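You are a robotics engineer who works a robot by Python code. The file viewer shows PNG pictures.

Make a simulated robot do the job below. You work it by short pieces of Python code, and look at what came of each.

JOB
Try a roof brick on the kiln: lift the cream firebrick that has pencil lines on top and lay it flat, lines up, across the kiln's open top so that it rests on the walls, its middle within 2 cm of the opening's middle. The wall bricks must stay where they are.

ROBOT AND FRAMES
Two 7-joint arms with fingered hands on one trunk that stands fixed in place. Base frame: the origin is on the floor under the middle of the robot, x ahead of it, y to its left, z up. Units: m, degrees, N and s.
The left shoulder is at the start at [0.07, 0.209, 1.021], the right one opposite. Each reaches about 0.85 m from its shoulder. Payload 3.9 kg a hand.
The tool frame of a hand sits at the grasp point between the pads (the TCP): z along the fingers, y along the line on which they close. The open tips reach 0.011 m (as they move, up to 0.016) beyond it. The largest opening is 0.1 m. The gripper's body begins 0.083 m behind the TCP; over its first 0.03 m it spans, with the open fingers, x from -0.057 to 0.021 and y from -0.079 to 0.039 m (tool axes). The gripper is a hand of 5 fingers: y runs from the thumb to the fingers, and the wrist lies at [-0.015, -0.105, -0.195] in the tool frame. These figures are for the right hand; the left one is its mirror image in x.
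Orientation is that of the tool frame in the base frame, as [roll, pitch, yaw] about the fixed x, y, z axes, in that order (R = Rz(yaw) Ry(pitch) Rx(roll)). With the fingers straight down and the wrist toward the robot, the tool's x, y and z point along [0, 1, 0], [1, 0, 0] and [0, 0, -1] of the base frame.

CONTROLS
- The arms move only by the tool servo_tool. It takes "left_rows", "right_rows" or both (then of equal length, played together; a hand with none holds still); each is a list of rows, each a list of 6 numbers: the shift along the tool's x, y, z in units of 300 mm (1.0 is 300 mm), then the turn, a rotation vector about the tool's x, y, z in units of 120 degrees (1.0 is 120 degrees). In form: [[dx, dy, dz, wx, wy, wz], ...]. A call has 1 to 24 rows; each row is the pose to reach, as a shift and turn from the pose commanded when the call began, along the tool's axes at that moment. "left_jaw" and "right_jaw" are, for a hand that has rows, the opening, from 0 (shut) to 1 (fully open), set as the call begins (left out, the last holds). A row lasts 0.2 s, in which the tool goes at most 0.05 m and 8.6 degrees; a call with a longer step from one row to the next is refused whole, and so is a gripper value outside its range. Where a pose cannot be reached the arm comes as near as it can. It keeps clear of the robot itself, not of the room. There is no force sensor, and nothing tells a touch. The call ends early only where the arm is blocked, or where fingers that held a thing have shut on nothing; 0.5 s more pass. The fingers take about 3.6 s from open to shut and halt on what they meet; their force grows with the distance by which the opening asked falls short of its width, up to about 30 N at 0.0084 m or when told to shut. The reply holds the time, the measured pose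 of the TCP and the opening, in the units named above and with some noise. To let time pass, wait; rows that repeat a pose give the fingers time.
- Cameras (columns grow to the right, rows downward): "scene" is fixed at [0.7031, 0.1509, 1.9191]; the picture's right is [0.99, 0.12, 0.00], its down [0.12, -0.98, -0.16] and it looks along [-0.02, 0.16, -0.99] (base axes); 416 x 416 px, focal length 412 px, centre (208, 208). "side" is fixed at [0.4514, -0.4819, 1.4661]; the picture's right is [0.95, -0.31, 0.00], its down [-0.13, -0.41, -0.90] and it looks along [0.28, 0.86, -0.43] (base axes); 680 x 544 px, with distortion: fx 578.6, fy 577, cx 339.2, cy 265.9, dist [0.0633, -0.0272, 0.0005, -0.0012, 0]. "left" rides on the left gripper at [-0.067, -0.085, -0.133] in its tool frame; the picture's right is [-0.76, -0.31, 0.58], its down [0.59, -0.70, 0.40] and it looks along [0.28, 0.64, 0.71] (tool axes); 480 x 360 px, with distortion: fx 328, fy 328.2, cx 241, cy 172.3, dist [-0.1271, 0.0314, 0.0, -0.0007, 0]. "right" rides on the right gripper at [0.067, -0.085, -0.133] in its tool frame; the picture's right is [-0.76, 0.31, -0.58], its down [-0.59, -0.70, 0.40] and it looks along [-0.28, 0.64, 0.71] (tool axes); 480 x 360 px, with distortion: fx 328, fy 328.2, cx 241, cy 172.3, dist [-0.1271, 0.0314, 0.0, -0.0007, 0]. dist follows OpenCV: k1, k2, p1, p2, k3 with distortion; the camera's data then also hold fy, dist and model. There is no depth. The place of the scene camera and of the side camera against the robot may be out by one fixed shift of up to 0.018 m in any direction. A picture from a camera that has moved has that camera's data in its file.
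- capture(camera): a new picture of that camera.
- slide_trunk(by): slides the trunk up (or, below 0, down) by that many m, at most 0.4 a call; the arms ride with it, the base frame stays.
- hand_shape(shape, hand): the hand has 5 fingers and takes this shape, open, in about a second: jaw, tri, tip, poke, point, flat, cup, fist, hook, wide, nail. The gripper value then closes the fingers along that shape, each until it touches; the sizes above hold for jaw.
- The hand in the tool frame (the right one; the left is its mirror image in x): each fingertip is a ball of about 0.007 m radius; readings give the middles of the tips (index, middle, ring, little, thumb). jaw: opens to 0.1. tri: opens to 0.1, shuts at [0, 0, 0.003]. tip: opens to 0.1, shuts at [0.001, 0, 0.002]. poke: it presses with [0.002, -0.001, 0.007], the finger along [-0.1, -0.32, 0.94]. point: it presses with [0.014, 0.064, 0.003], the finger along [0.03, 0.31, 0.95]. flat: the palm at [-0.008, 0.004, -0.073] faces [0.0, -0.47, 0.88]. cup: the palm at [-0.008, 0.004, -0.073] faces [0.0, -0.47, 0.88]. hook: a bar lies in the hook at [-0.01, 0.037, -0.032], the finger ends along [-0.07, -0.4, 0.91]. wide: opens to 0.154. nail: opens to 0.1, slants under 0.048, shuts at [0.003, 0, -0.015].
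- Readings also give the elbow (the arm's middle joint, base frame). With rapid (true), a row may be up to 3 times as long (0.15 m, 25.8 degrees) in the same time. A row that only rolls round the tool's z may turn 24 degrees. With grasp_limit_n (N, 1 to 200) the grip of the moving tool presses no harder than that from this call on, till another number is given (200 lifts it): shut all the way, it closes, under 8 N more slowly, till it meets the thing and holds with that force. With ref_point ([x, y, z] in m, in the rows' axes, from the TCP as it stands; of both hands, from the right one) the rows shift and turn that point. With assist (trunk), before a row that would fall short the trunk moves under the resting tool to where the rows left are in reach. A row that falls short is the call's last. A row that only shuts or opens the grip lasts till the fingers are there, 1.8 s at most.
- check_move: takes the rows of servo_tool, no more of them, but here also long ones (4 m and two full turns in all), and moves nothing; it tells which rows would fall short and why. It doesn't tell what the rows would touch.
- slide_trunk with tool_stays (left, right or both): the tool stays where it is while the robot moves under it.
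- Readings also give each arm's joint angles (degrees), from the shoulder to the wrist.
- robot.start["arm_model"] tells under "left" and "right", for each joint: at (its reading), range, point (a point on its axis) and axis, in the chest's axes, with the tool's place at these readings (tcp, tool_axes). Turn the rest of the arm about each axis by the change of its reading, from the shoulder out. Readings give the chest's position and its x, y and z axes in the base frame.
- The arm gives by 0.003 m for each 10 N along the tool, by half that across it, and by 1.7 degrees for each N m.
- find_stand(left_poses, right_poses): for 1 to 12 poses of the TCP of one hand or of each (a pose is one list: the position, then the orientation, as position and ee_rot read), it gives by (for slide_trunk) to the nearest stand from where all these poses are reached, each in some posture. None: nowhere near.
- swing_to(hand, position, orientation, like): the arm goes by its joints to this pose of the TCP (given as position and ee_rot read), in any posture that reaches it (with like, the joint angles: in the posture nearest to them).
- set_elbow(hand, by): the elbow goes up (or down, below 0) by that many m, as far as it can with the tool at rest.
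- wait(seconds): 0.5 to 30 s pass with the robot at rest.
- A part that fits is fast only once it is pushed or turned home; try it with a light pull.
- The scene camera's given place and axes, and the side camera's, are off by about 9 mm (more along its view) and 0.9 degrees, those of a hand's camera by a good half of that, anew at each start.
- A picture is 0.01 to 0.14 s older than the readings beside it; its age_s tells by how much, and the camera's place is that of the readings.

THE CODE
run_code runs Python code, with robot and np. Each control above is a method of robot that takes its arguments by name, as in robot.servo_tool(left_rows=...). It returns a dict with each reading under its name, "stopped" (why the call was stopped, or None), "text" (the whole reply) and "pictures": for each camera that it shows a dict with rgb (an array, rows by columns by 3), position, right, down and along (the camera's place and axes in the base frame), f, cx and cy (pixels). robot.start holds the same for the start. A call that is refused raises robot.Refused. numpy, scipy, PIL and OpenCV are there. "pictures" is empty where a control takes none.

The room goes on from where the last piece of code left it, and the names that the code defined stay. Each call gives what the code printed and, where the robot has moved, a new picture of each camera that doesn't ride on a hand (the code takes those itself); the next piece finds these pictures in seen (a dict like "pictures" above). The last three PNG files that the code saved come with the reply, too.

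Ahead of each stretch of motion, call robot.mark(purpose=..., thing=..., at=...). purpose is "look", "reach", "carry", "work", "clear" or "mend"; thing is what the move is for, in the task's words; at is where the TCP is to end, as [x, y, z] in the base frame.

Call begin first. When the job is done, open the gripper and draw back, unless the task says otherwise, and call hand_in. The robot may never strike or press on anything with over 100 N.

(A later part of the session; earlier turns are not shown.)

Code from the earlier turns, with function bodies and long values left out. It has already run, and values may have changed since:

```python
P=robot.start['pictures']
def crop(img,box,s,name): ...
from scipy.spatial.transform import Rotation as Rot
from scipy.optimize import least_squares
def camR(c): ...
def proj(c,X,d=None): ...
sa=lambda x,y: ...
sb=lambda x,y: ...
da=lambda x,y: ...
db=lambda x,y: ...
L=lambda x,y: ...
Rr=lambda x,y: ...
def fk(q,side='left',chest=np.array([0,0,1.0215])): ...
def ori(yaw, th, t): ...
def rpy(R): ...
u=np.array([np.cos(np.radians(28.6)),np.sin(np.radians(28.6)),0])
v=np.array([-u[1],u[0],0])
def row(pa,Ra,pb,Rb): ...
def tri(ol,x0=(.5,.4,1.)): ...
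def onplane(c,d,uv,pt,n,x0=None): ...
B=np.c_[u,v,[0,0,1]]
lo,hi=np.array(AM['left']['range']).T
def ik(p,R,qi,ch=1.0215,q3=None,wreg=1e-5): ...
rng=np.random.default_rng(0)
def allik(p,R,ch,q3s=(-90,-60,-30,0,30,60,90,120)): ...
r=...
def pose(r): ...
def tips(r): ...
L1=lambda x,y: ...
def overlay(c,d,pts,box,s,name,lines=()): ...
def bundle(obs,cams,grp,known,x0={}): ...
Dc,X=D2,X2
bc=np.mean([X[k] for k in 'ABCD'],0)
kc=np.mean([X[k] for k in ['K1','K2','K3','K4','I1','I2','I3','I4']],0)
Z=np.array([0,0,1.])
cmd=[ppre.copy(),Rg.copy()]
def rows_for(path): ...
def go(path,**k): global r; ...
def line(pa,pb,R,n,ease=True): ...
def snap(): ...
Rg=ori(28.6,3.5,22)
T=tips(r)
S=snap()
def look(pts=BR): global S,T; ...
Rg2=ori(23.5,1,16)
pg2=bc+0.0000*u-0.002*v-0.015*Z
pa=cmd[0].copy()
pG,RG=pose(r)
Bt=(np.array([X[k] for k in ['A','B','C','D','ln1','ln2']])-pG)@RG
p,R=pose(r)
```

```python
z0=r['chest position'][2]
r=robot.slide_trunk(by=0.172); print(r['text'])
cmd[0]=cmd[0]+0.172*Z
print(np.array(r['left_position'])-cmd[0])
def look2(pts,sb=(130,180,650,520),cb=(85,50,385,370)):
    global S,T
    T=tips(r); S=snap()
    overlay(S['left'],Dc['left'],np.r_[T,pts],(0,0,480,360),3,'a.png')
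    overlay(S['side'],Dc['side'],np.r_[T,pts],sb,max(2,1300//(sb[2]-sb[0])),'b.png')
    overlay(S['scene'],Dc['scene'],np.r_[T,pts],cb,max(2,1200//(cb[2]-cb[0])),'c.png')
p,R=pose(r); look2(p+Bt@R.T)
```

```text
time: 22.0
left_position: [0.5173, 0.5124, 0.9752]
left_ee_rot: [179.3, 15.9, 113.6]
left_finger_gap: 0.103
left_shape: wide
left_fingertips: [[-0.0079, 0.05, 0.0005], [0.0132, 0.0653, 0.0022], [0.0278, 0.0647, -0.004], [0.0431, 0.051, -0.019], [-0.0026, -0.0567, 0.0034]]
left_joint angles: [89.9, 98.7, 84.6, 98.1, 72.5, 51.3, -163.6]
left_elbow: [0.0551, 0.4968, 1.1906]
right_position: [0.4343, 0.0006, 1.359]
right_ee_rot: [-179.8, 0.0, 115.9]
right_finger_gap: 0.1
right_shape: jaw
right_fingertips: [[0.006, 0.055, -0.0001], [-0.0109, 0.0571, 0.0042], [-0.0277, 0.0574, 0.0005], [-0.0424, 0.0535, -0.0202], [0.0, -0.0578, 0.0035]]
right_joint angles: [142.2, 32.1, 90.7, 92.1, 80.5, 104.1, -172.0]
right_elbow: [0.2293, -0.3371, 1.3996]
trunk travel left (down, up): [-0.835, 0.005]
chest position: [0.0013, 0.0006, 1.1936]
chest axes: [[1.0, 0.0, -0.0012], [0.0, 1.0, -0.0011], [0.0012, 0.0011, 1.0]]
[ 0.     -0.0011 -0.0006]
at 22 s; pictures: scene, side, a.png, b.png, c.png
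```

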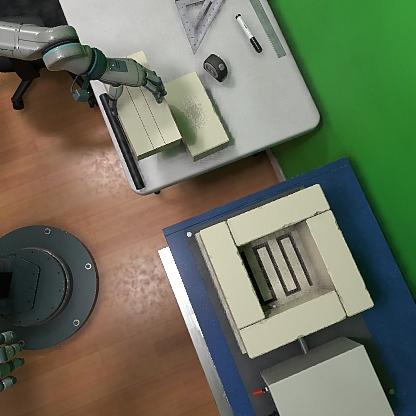

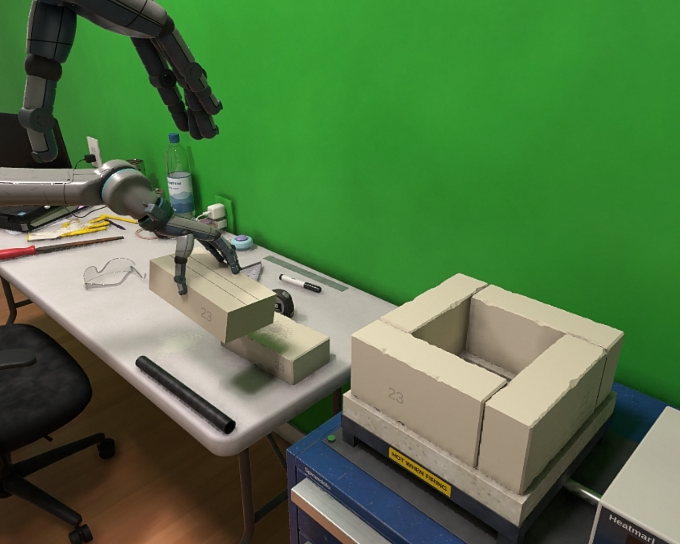

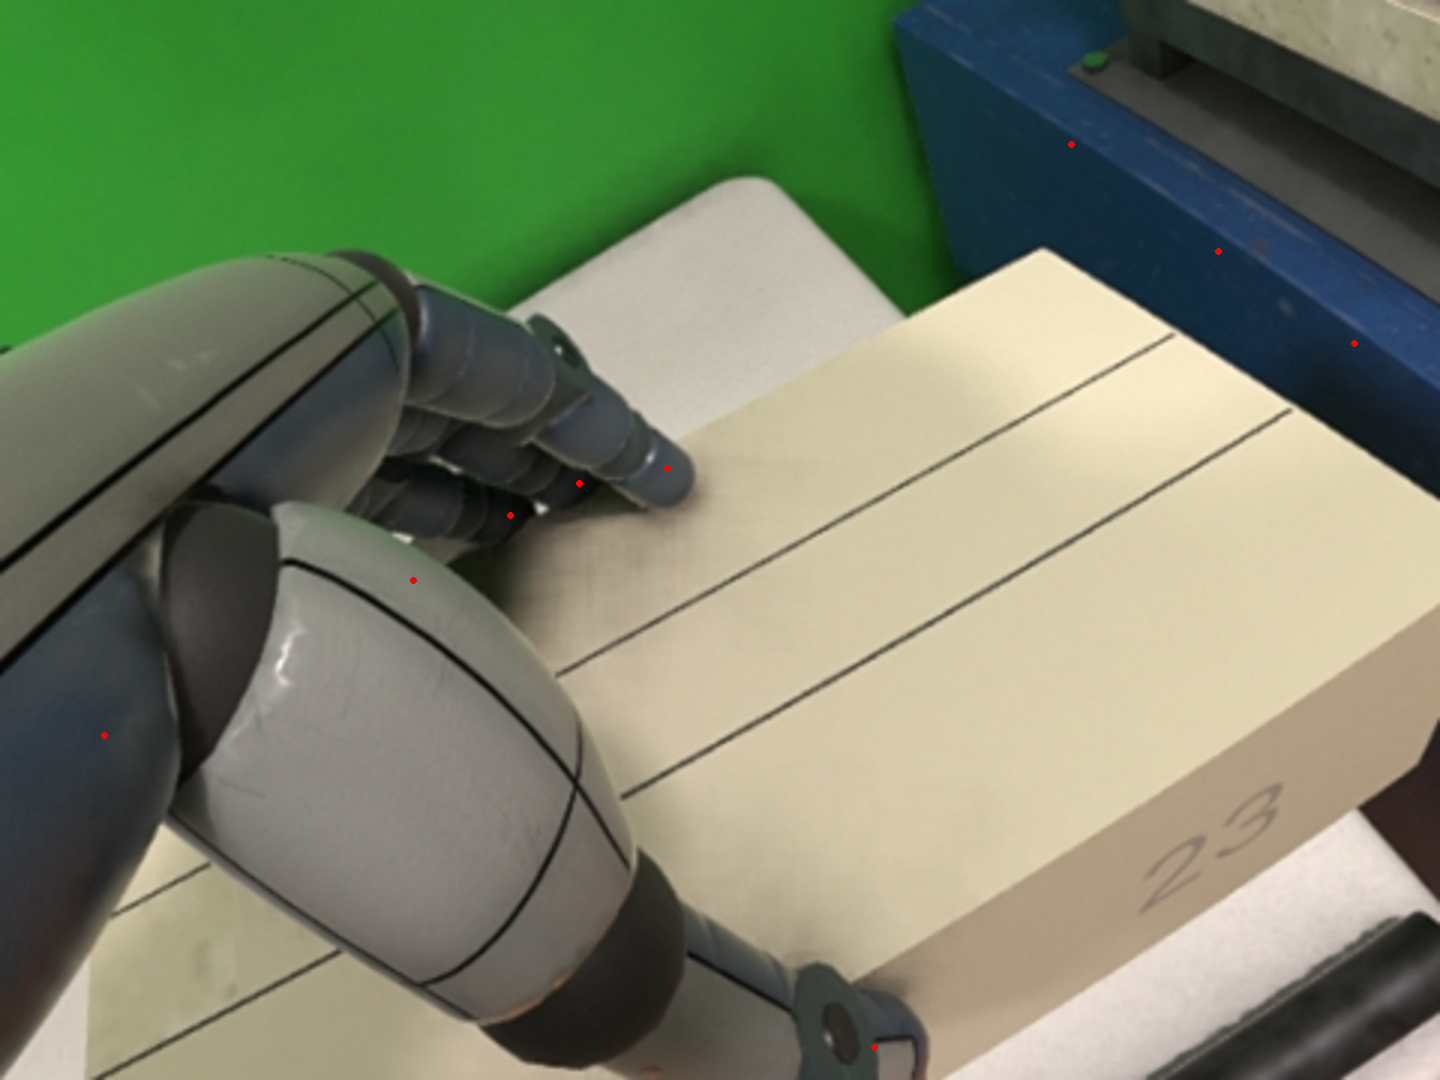

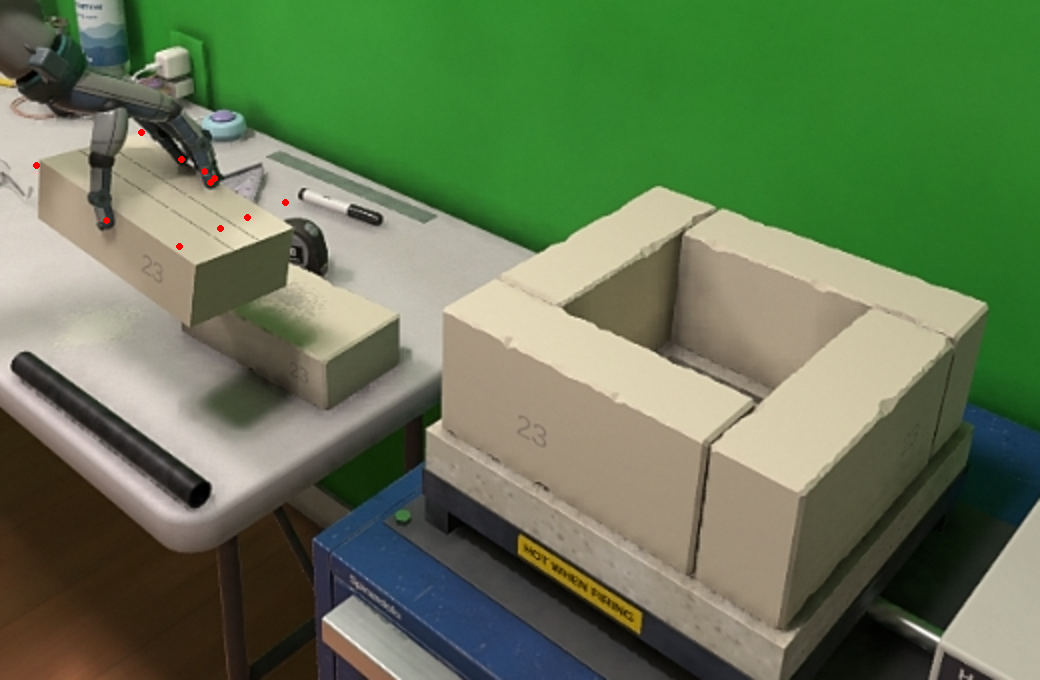

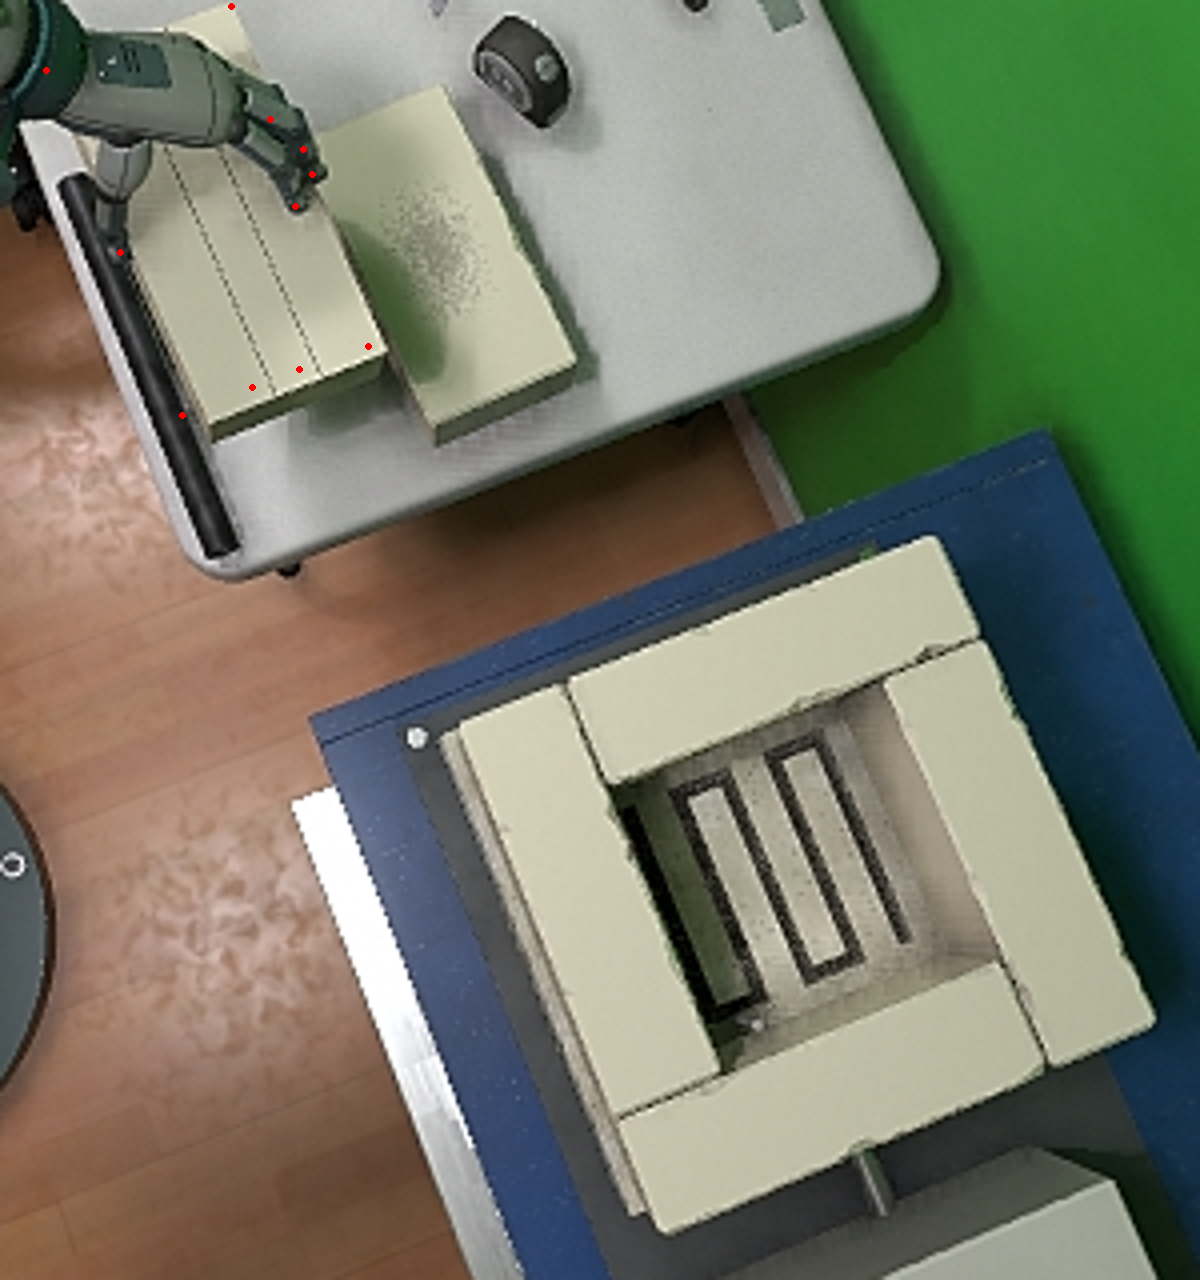

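```python
S_slip=S; seen_slip=dict(seen); r_slip=r
pd_=pg2+0.012*Z-0.002*u
robot.mark(purpose="mend",thing="cream firebrick with pencil lines",at=[float(a) for a in pd_])
pa=cmd[0].copy()
fr=[0.02,0.07,0.16,0.28,0.41,0.54,0.65,0.74,0.81,0.86,0.895,0.925,0.95,0.97,0.987,1.0]
go([(pa+(pd_-pa)*a,Rg2) for a in fr]); print((tips(r)-bc)@B, r['left_fingertips'])
look()
```

```text
stopped None t 25.7 pos [0.5167, 0.511, 0.8191] err [ 0.0012 -0.0015  0.0183] [175.7, 16.0, 112.2] gap 0.0656 [80.9, 87.9, 65.7, 87.2, 77.3, 15.5, -147.6] [-0.0047, -0.0041, 1.194]
[[ 0.0283 -0.014   0.0144]
 [ 0.044  -0.0018  0.0134]
 [ 0.0533  0.0166  0.0096]
 [ 0.0504  0.0376  0.0238]
 [-0.0379 -0.003   0.0085]] [[-0.0062, 0.0306, 0.005], [0.0074, 0.0451, 0.0033], [0.027, 0.0524, 0.0021], [0.0429, 0.0486, -0.0175], [-0.0012, -0.0365, 0.0047]]
at 26 s; pictures: scene, side, a.png, b.png, c.png
```

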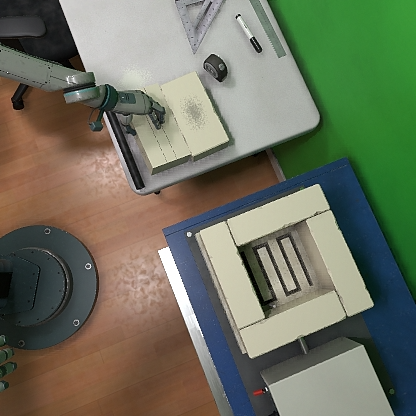

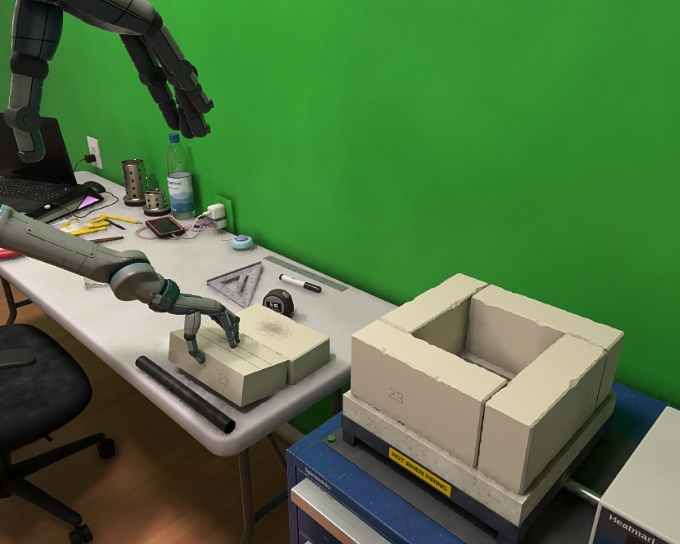

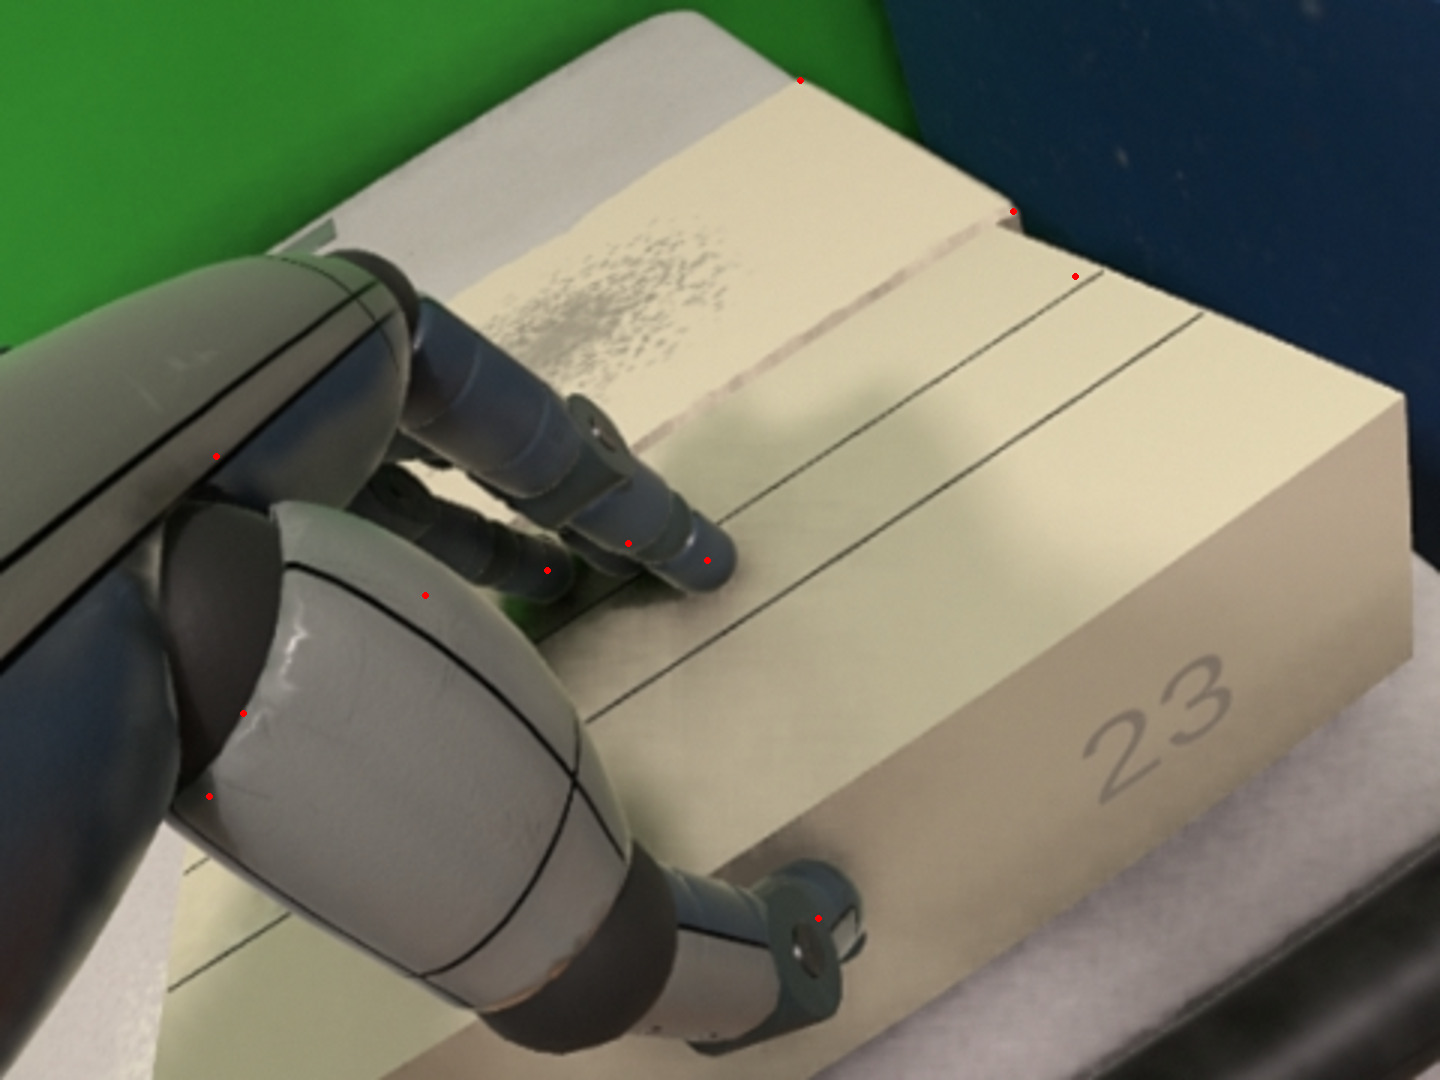

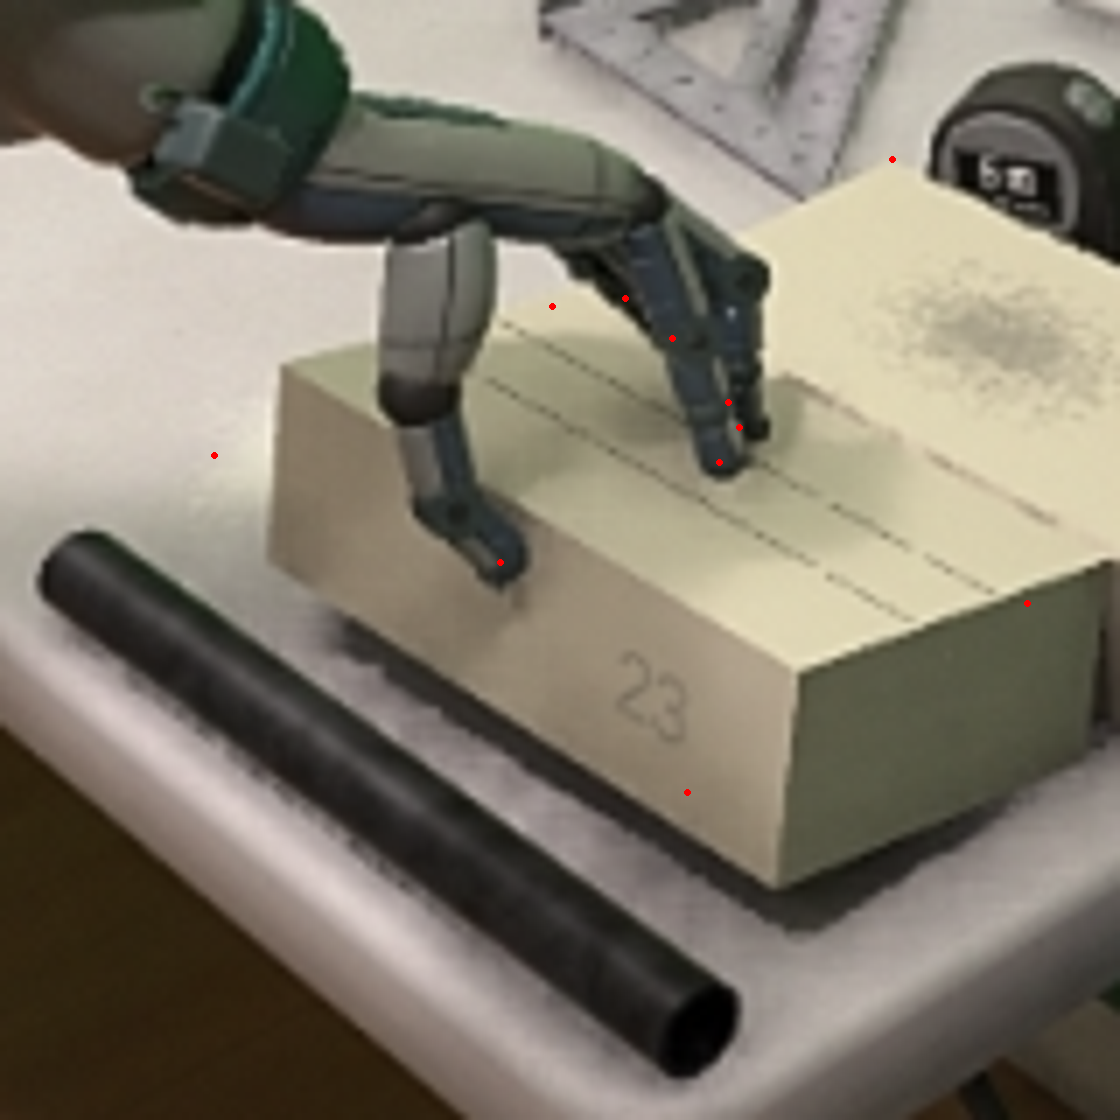

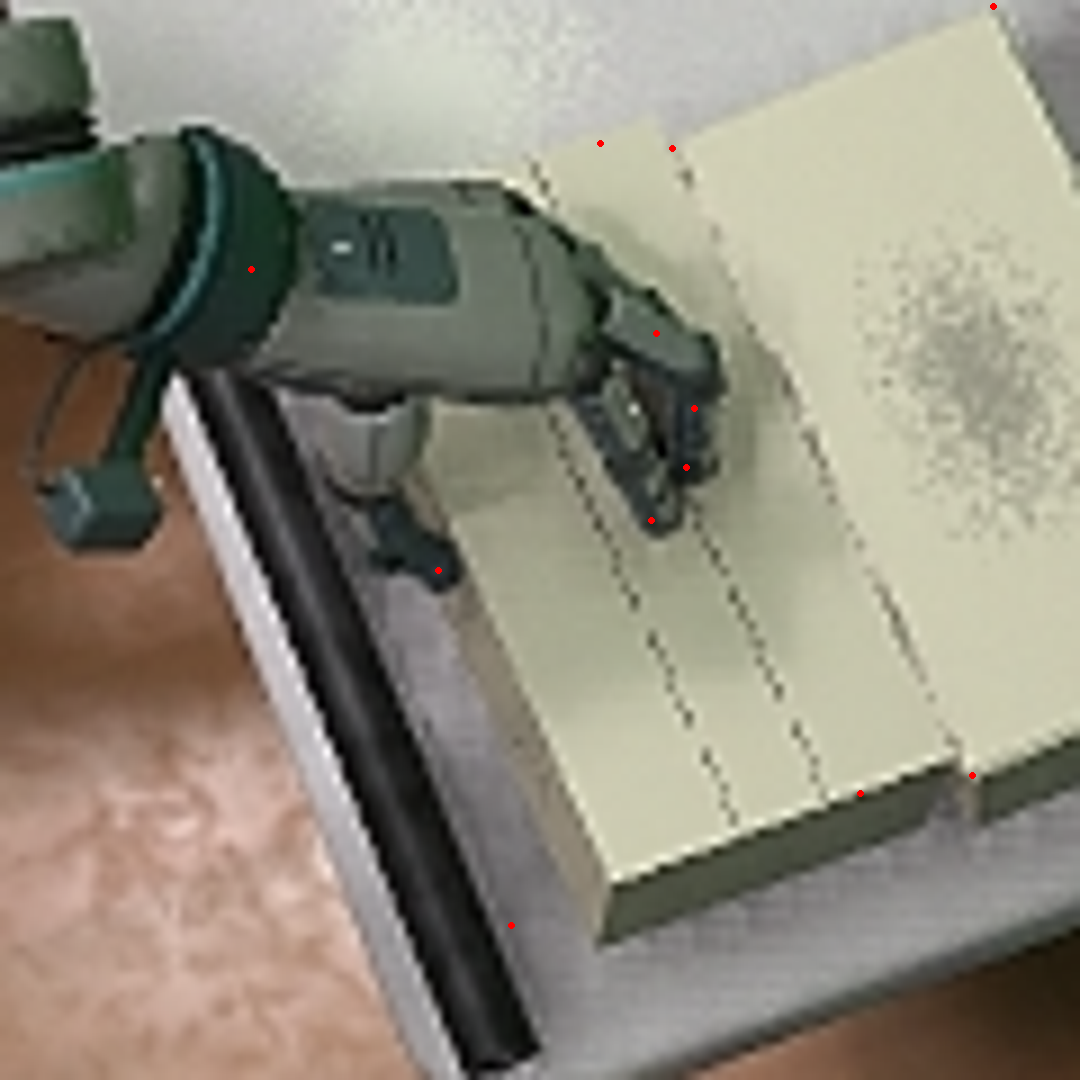

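```python
HB=np.array([0.057,0.1143,0.032])
CN={'A':(-1,1,1),'B':(1,1,1),'C':(1,-1,1),'D':(-1,-1,1),'Ab':(-1,1,-1),'Bb':(1,1,-1),'Cb':(1,-1,-1),'Db':(-1,-1,-1),'ln1':(0.26,-1,1),'ln2':(-0.26,-1,1)}
def fitbrick(ol,c0):
    def f(x):
        Rb=B@Rot.from_rotvec(x[3:]).as_matrix()
        return np.concatenate([proj(S[k],x[:3]+Rb@(HB*CN[n]),Dc[k])[0]-uv for k,n,uv in ol])
    s=least_squares(f,np.r_[c0,0,0,0]); print('res',np.round(s.fun,1)); return s.x[:3],B@Rot.from_rotvec(s.x[3:]).as_matrix(),np.degrees(s.x[3:])
sd=lambda n,x,y:('side',n,(x/7+130,y/7+280)); sc=lambda n,x,y:('scene',n,(x/9+85,y/9+70)); lf=lambda n,x,y:('left',n,(x/3,y/3))
cb,Rb,ang=fitbrick([sd('A',281,368),sd('D',798,673),sd('C',1110,560),sd('Db',780,890),sd('Ab',265,558),sc('D',609,886),sc('C',953,758),sc('B',655,118),sc('Db',598,946),lf('D',1404,395),lf('Db',1413,657),lf('C',993,223)],bc)
print((cb-bc)@B,ang)
for n in CN: print(n,(cb+Rb@(HB*CN[n])-bc)@B)
```

```text
res [-0.  -0.5  0.1 -0.1  0.  -0.2 -0.6  0.1  0.4  0.7  0.3 -0.2  0.1 -0.3 -0.4 -0.2 -0.3  0.5  0.1 -0.  -0.3 -0.2  0.3  0.2]
[ 0.0197 -0.0015 -0.0205] [-0.2443 11.8229  3.0734]
A [-0.0356  0.1099  0.0226]
B [ 0.0759  0.116  -0.0008]
C [ 0.0881 -0.1123 -0.0011]
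D [-0.0233 -0.1183  0.0223]
Ab [-0.0487  0.1093 -0.04  ]
Bb [ 0.0628  0.1153 -0.0634]
Cb [ 0.075  -0.1129 -0.0637]
Db [-0.0364 -0.119  -0.0403]
ln1 [ 0.0469 -0.1145  0.0076]
ln2 [ 0.0179 -0.1161  0.0137]
at 26 s; pictures: none, as the robot has not moved
```

```python
pA,RA=pose(r); piv=cb+Rb@(HB*(1,0,-1)); ax=Rb[:,1].copy(); ax[2]=0; ax/=np.linalg.norm(ax)
dp=cmd[0]-pA; dR=Rot.from_matrix(cmd[1]@RA.T).as_rotvec()
path=[]
for a,k in zip([0.03,0.1,0.22,0.37,0.53,0.68,0.82,0.93,1.0],[0.8,0.6,0.45,0.35,0.3,0.25,0.2,0.15,0.1]):
    Q=Rot.from_rotvec(-ax*np.radians(11.8)*a).as_matrix()
    path.append((piv+Q@(pA-piv)+k*dp, Rot.from_rotvec(k*dR).as_matrix()@Q@RA))
q=np.array(r['left_joint angles'])
for p,R in path:
    q,e=ik(p,R,q,1.1935); print((p-bc)@B,np.round(q),round(e,4))
print(robot.check_move(left_rows=rows_for(path))['text'])
```

```text
[-0.0024 -0.0024  0.0002] [  80.   87.   65.   87.   78.   16. -148.] 0.0
[-0.0035 -0.0028  0.0029] [  80.   88.   65.   88.   73.   15. -142.] 0.0
[-0.0053 -0.0032  0.0038] [  80.   89.   65.   90.   63.   13. -133.] 0.0
[-0.0076 -0.0035  0.0033] [  79.   90.   65.   91.   47.   11. -117.] 0.0
[-0.0099 -0.0038  0.0017] [ 79.  90.  64.  92.  27.  10. -97.] 0.0
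[-0.0121 -0.004   0.0001] [ 79.  91.  62.  93.   6.  10. -77.] 0.0
[-0.014  -0.0042 -0.0014] [ 80.  91.  60.  94. -11.  12. -62.] 0.0
[-0.0154 -0.0043 -0.0023] [ 80.  91.  59.  95. -22.  13. -52.] 0.0
[-0.0163 -0.0045 -0.0026] [ 80.  91.  58.  95. -28.  15. -47.] 0.0
every row is in reach
left fingertips at the last pose, as now bent (base frame): [[0.535, 0.509, 0.806], [0.543, 0.527, 0.808], [0.542, 0.548, 0.807], [0.527, 0.563, 0.82], [0.473, 0.488, 0.788]]
at 26 s; pictures: scene, side
```

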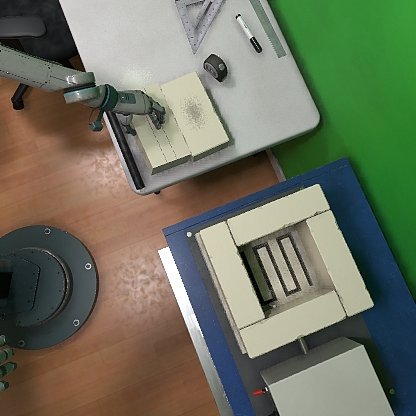

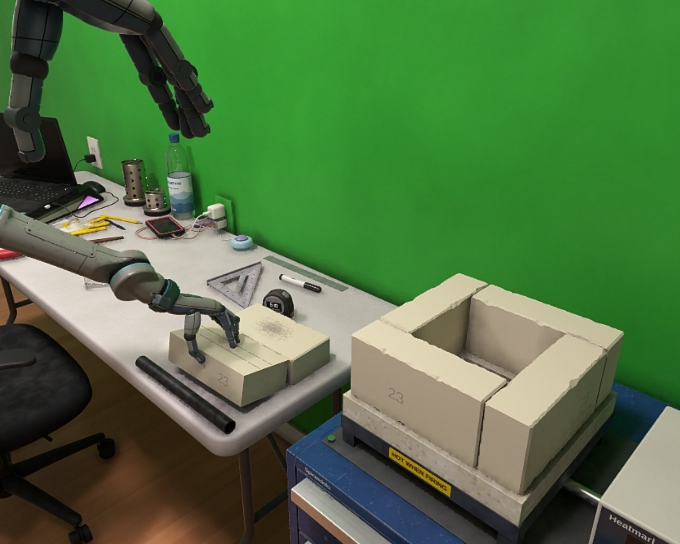

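```python
def ik2(side,p,R,qi,ch,q3=None,wreg=1e-5,m=0.0):
    c=np.array([0,0,ch]); lo_,hi_=lo+m,hi-m; lo_=lo_.copy(); lo_[3]=12+3*m
    def f(q):
        pp,RR_,_=fk(q,side,c); rr=np.r_[pp-p,0.3*Rot.from_matrix(R.T@RR_).as_rotvec(),wreg*(q-qi)]
        return rr if q3 is None else np.r_[rr,0.01*(q[2]-q3)]
    s=least_squares(f,np.clip(qi,lo_+.1,hi_-.1),bounds=(lo_,hi_),max_nfev=60); return s.x,np.linalg.norm(s.fun[:6])
MID={'left':np.array([0.011,0.057,0.004]),'right':np.array([-0.011,0.057,0.004])}
def press(side,c,al,be,out=0.0,yaw=0.0):
    sg=1 if side=='left' else -1; Q=Rot.from_euler('z',yaw,degrees=True).as_matrix(); uu,vv=Q@u,Q@v
    d=np.cos(np.radians(al))*uu-np.sin(np.radians(al))*Z; n=sg*vv; g=np.radians(be+40)
    z=np.cos(g)*d-np.sin(g)*n; y=np.sin(g)*d+np.cos(g)*n; R=np.c_[np.cross(y,z),y,z]
    return c+n*(0.1143+0.007+out)-R@MID[side],R
def sols(side,p,R,ch,n=12,m=2):
    out=[]
    for k in range(n):
        q,e=ik2(side,p,R,rng.uniform(lo,hi),ch,wreg=1e-7,m=m); out.append((e,q))
    return sorted(out,key=lambda a:a[0])
cpick=bc+0.012*u-0.002*v-0.028*Z
for al,be in [(30,8),(25,14)]:
    for push in (0.04,0.07,0.10):
        p,R=press('right',cpick-push*v,al,be,0.015,3); o=sols('right',p,R,1.0,6); print('pick',al,be,push,[(round(e,4),np.round(q).tolist()) for e,q in o[:2]])
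    for s_ in (0.09,0.11):
        p,R=press('right',kc-s_*u+0.036*Z,al,be,0.0); o=sols('right',p,R,1.13,6); print('place',al,be,s_,[(round(e,4),np.round(q).tolist()) for e,q in o[:2]])
for n,uv in [('edge1',(500,838)),('edge2',(1000,630))]:
    print(n,(onplane(P['scene'],Dc['scene'],sa(*uv)[1],bc-0.072*Z,Z)-bc)@B)
```

```text
pick 30 8 0.04 [(np.float64(0.0), [93.0, -21.0, 66.0, 56.0, 36.0, 33.0, -17.0]), (np.float64(0.0), [93.0, -21.0, 66.0, 56.0, 36.0, 33.0, -17.0])]
pick 30 8 0.07 [(np.float64(0.0), [102.0, -21.0, 53.0, 60.0, 39.0, 25.0, 0.0]), (np.float64(0.0), [101.0, -20.0, 56.0, 60.0, -128.0, -26.0, -170.0])]
pick 30 8 0.1 [(np.float64(0.0), [109.0, -21.0, 45.0, 63.0, 34.0, 18.0, 19.0]), (np.float64(0.0), [101.0, -15.0, 56.0, 63.0, 36.0, 24.0, -2.0])]
place 30 8 0.09 [(np.float64(0.0099), [84.0, -14.0, -145.0, 18.0, -158.0, -60.0, 63.0]), (np.float64(0.0099), [91.0, 1.0, 91.0, 18.0, 113.0, 44.0, -136.0])]
place 30 8 0.11 [(np.float64(0.0), [89.0, 8.0, 101.0, 30.0, 97.0, 45.0, -129.0]), (np.float64(0.0), [87.0, 8.0, 108.0, 30.0, -66.0, -47.0, 76.0])]
pick 25 14 0.04 [(np.float64(0.0), [80.0, -13.0, 80.0, 59.0, -145.0, -30.0, 170.0]), (np.float64(0.0), [76.0, -13.0, 85.0, 59.0, 19.0, 31.0, -32.0])]
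pick 25 14 0.07 [(np.float64(0.0), [92.0, -12.0, 65.0, 63.0, -150.0, -23.0, -168.0]), (np.float64(0.0), [78.0, -8.0, 84.0, 63.0, 21.0, 29.0, -31.0])]
pick 25 14 0.1 [(np.float64(0.0), [106.0, -17.0, 44.0, 65.0, -6.0, 17.0, 53.0]), (np.float64(0.0), [93.0, -8.0, 64.0, 65.0, 17.0, 21.0, 3.0])]
place 25 14 0.09 [(np.float64(0.014), [82.0, -12.0, -145.0, 18.0, -146.0, -62.0, 53.0]), (np.float64(0.014), [82.0, -12.0, -145.0, 18.0, -146.0, -62.0, 53.0])]
place 25 14 0.11 [(np.float64(0.0), [84.0, 6.0, 115.0, 23.0, -55.0, -49.0, 58.0]), (np.float64(0.0), [91.0, -17.0, -82.0, 23.0, 162.0, -65.0, 41.0])]
edge1 [-0.0192 -0.1623 -0.072 ]
edge2 [ 0.2455 -0.1555 -0.072 ]
at 26 s; pictures: none, as the robot has not moved
```

```python
def fs(l=(),rr=()):
    k={}
    if l: k['left_poses']=[[float(a) for a in list(p)+list(rpy(R))] for p,R in l]
    if rr: k['right_poses']=[[float(a) for a in list(p)+list(rpy(R))] for p,R in rr]
    return robot.find_stand(**k)['text']
pR,RRr=np.array(r['right_position']),Rot.from_euler('xyz',r['right_ee_rot'],degrees=True).as_matrix()
print(pR)
for al,be in [(30,8),(30,12),(35,8),(33,12)]:
    for push in (0,0.03,0.06):
        p,R=press('right',cpick-push*v,al,be,0.0,3); o=sols('right',p,R,1.0,5); print('pick',al,be,push,[(round(float(e),4),np.round(q).tolist()) for e,q in o[:1]],fs(rr=[(p,R)]))
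    for s_ in (0.11,0.12):
        p,R=press('right',kc-s_*u+0.036*Z,al,be,-0.01); o=sols('right',p,R,1.14,5); print('place',al,be,s_,[(round(float(e),4),np.round(q).tolist()) for e,q in o[:1]],fs(rr=[(p,R)]))
for al,be in [(40,10),(55,10)]:
    p,R=press('left',cpick,al,be,0.015,3); print('left pick',al,be,p,rpy(R)); allik(p,R,1.0,(30,60,90,120))
    p,R=press('left',kc-0.11*u+0.036*Z,al,be); print('left place'); allik(p,R,1.14,(30,60,90,120))
```

```text
[ 0.4266 -0.005   1.3615]
pick 30 8 0 [(0.0216, [74.0, -21.0, 90.0, 56.0, 15.0, 46.0, -38.0])] by: None
pick 30 8 0.03 [(0.0023, [75.0, -21.0, 90.0, 53.0, 18.0, 44.0, -41.0])] by: -0.3
pick 30 8 0.06 [(0.0, [95.0, -21.0, 63.0, 57.0, 37.0, 31.0, -14.0])] by: -0.3
place 30 8 0.11 [(0.0, [107.0, -1.0, 26.0, 34.0, -162.0, 34.0, -154.0])] by: None
place 30 8 0.12 [(0.0, [112.0, -15.0, -17.0, 41.0, 98.0, -45.0, 28.0])] by: None
pick 30 12 0 [(0.0133, [74.0, -21.0, 90.0, 54.0, -138.0, -40.0, 159.0])] by: -0.3
pick 30 12 0.03 [(0.0, [74.0, -19.0, 91.0, 53.0, 25.0, 39.0, -44.0])] by: -0.3
pick 30 12 0.06 [(0.0475, [106.0, -21.0, 43.0, 59.0, 162.0, -7.0, -99.0])] by: -0.3
place 30 12 0.11 [(0.0, [102.0, -2.0, 24.0, 23.0, -161.0, 44.0, -158.0])] by: None
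place 30 12 0.12 [(0.0, [77.0, -19.0, -138.0, 34.0, -18.0, 75.0, -160.0])] by: None
pick 35 8 0 [(0.0282, [77.0, -21.0, 90.0, 55.0, 24.0, 48.0, -44.0])] by: None
pick 35 8 0.03 [(0.0094, [78.0, -21.0, 90.0, 52.0, 28.0, 47.0, -47.0])] by: -0.3
pick 35 8 0.06 [(0.0, [93.0, -21.0, 69.0, 53.0, -112.0, -35.0, 165.0])] by: -0.2
place 35 8 0.11 [(0.0003, [85.0, -15.0, -144.0, 18.0, -162.0, -66.0, 68.0])] by: None
place 35 8 0.12 [(0.0, [79.0, -19.0, -142.0, 32.0, -162.0, -74.0, 70.0])] by: None
pick 33 12 0 [(0.0172, [76.0, -21.0, 90.0, 53.0, 27.0, 42.0, -45.0])] by: None
pick 33 12 0.03 [(0.0, [75.0, -21.0, 92.0, 51.0, 31.0, 41.0, -50.0])] by: -0.3
pick 33 12 0.06 [(0.0, [98.0, -20.0, 60.0, 55.0, 54.0, 24.0, -22.0])] by: -0.3
place 33 12 0.11 [(0.0037, [91.0, 2.0, 92.0, 18.0, 113.0, 51.0, -141.0])] by: None
place 33 12 0.12 [(0.0, [93.0, 8.0, 83.0, 27.0, 121.0, 48.0, -137.0])] by: None
left pick 40 10 [0.4499 0.5918 0.8139] [-130.    50.  -148.4]
[133. 130.  60. 108.  53.  60. -99.] [-0.0427  0.4449  0.8758]
[133. 130.  60. 108. -95. -60. 113.] [-0.0427  0.4448  0.8757]
[ 71. 120.  90. 108.  84.  24. -80.] [-0.0418  0.4733  1.0375]
[ 71. 120.  90. 108. -84. -24. 112.] [-0.0418  0.4733  1.0375]
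[ 10. 130. 120. 108.  82. -13. -33.] [0.0551 0.4448 1.1672]
[  10.  130.  120.  108. -104.   13.  140.] [0.0551 0.4448 1.1672]
left place
[137.  25.  30.  91.  65.  44.  -6.] [0.272  0.3176 1.3169]
[ 137.   25.   30.   91.  -92.  -44. -163.] [0.2719 0.3176 1.3169]
[ 118.   41.   60.   91. -101.  -65. -167.] [0.2838 0.3792 1.2356]
[118.  41.  60.  91.  43.  65. -22.] [0.2838 0.3792 1.2356]
[ 95.  46.  90.  91.  26.  80. -37.] [0.2918 0.394  1.1604]
[  95.   46.   90.   91. -109.  -80. -171.] [0.2918 0.394  1.1604]
[ 73.  41. 120.  91.   8.  93. -53.] [0.2977 0.3792 1.085 ]
left pick 55 10 [0.4591 0.5975 0.82  ] [-130.    35.  -148.4]
[ 136.  119.   60.   98.   53.   80. -103.] [-0.      0.4734  0.9055]
[136. 119.  60.  98. -81. -80. 122.] [-0.      0.4734  0.9054]
[ 85. 113.  90.  98. -70. -57. 117.] [-0.0127  0.4863  1.007 ]
[ 85. 113.  90.  98.  80.  57. -94.] [-0.0127  0.4863  1.007 ]
[ 34. 119. 120.  98. 114.  35. -97.] [0.0169 0.4734 1.1051]
left place
[135.  22.  30.  77. 103.  48. -40.] [0.2809 0.3052 1.3136]
[135.  22.  30.  77. -52. -48. 165.] [0.2809 0.3052 1.3136]
[119.  36.  60.  77.  70.  68. -42.] [0.2934 0.3586 1.2475]
[100.  40.  90.  77.  46.  84. -51.] [0.3052 0.3729 1.1803]
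[ 80.  36. 120.  77.  21. 100. -64.] [0.3164 0.3586 1.1131]
at 26 s; pictures: scene, side
```

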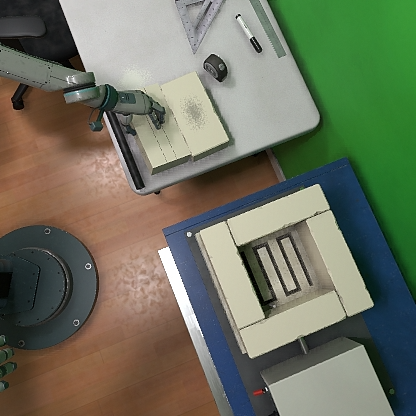

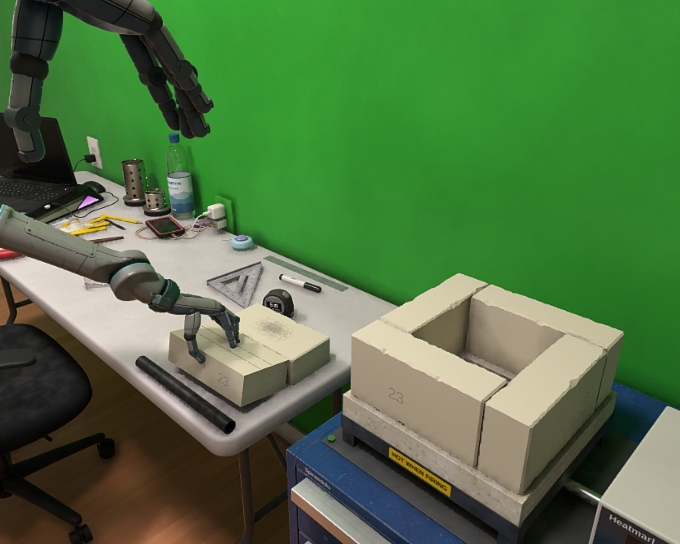

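```python
robot.mark(purpose="mend",thing="cream firebrick with pencil lines",at=[float(a) for a in path[-1][0]])
go(path); print((tips(r)-bc)@B, r['left_fingertips'])
look()
```

```text
stopped stopped in row 6 (left hand): the held thing left the tool; the commanded pose is now the measured one t 27.5 pos [0.5153, 0.5093, 0.8138] err [0.0112 0.0058 0.0127] [169.2, 14.3, 110.7] gap 0.0169 [80.0, 90.9, 63.9, 93.2, 25.1, 11.2, -97.0] [0.0008, 0.0013, 1.1935]
[[ 0.008  -0.0112  0.0116]
 [ 0.0015  0.0056  0.0089]
 [ 0.0481  0.016   0.0103]
 [ 0.0469  0.0368  0.0249]
 [-0.0001 -0.006   0.0173]] [[-0.0051, 0.0124, 0.002], [0.0109, 0.004, -0.0009], [0.0267, 0.049, 0.0021], [0.0429, 0.0486, -0.0175], [-0.0026, 0.005, -0.006]]
at 28 s; pictures: scene, side, a.png, b.png, c.png
```

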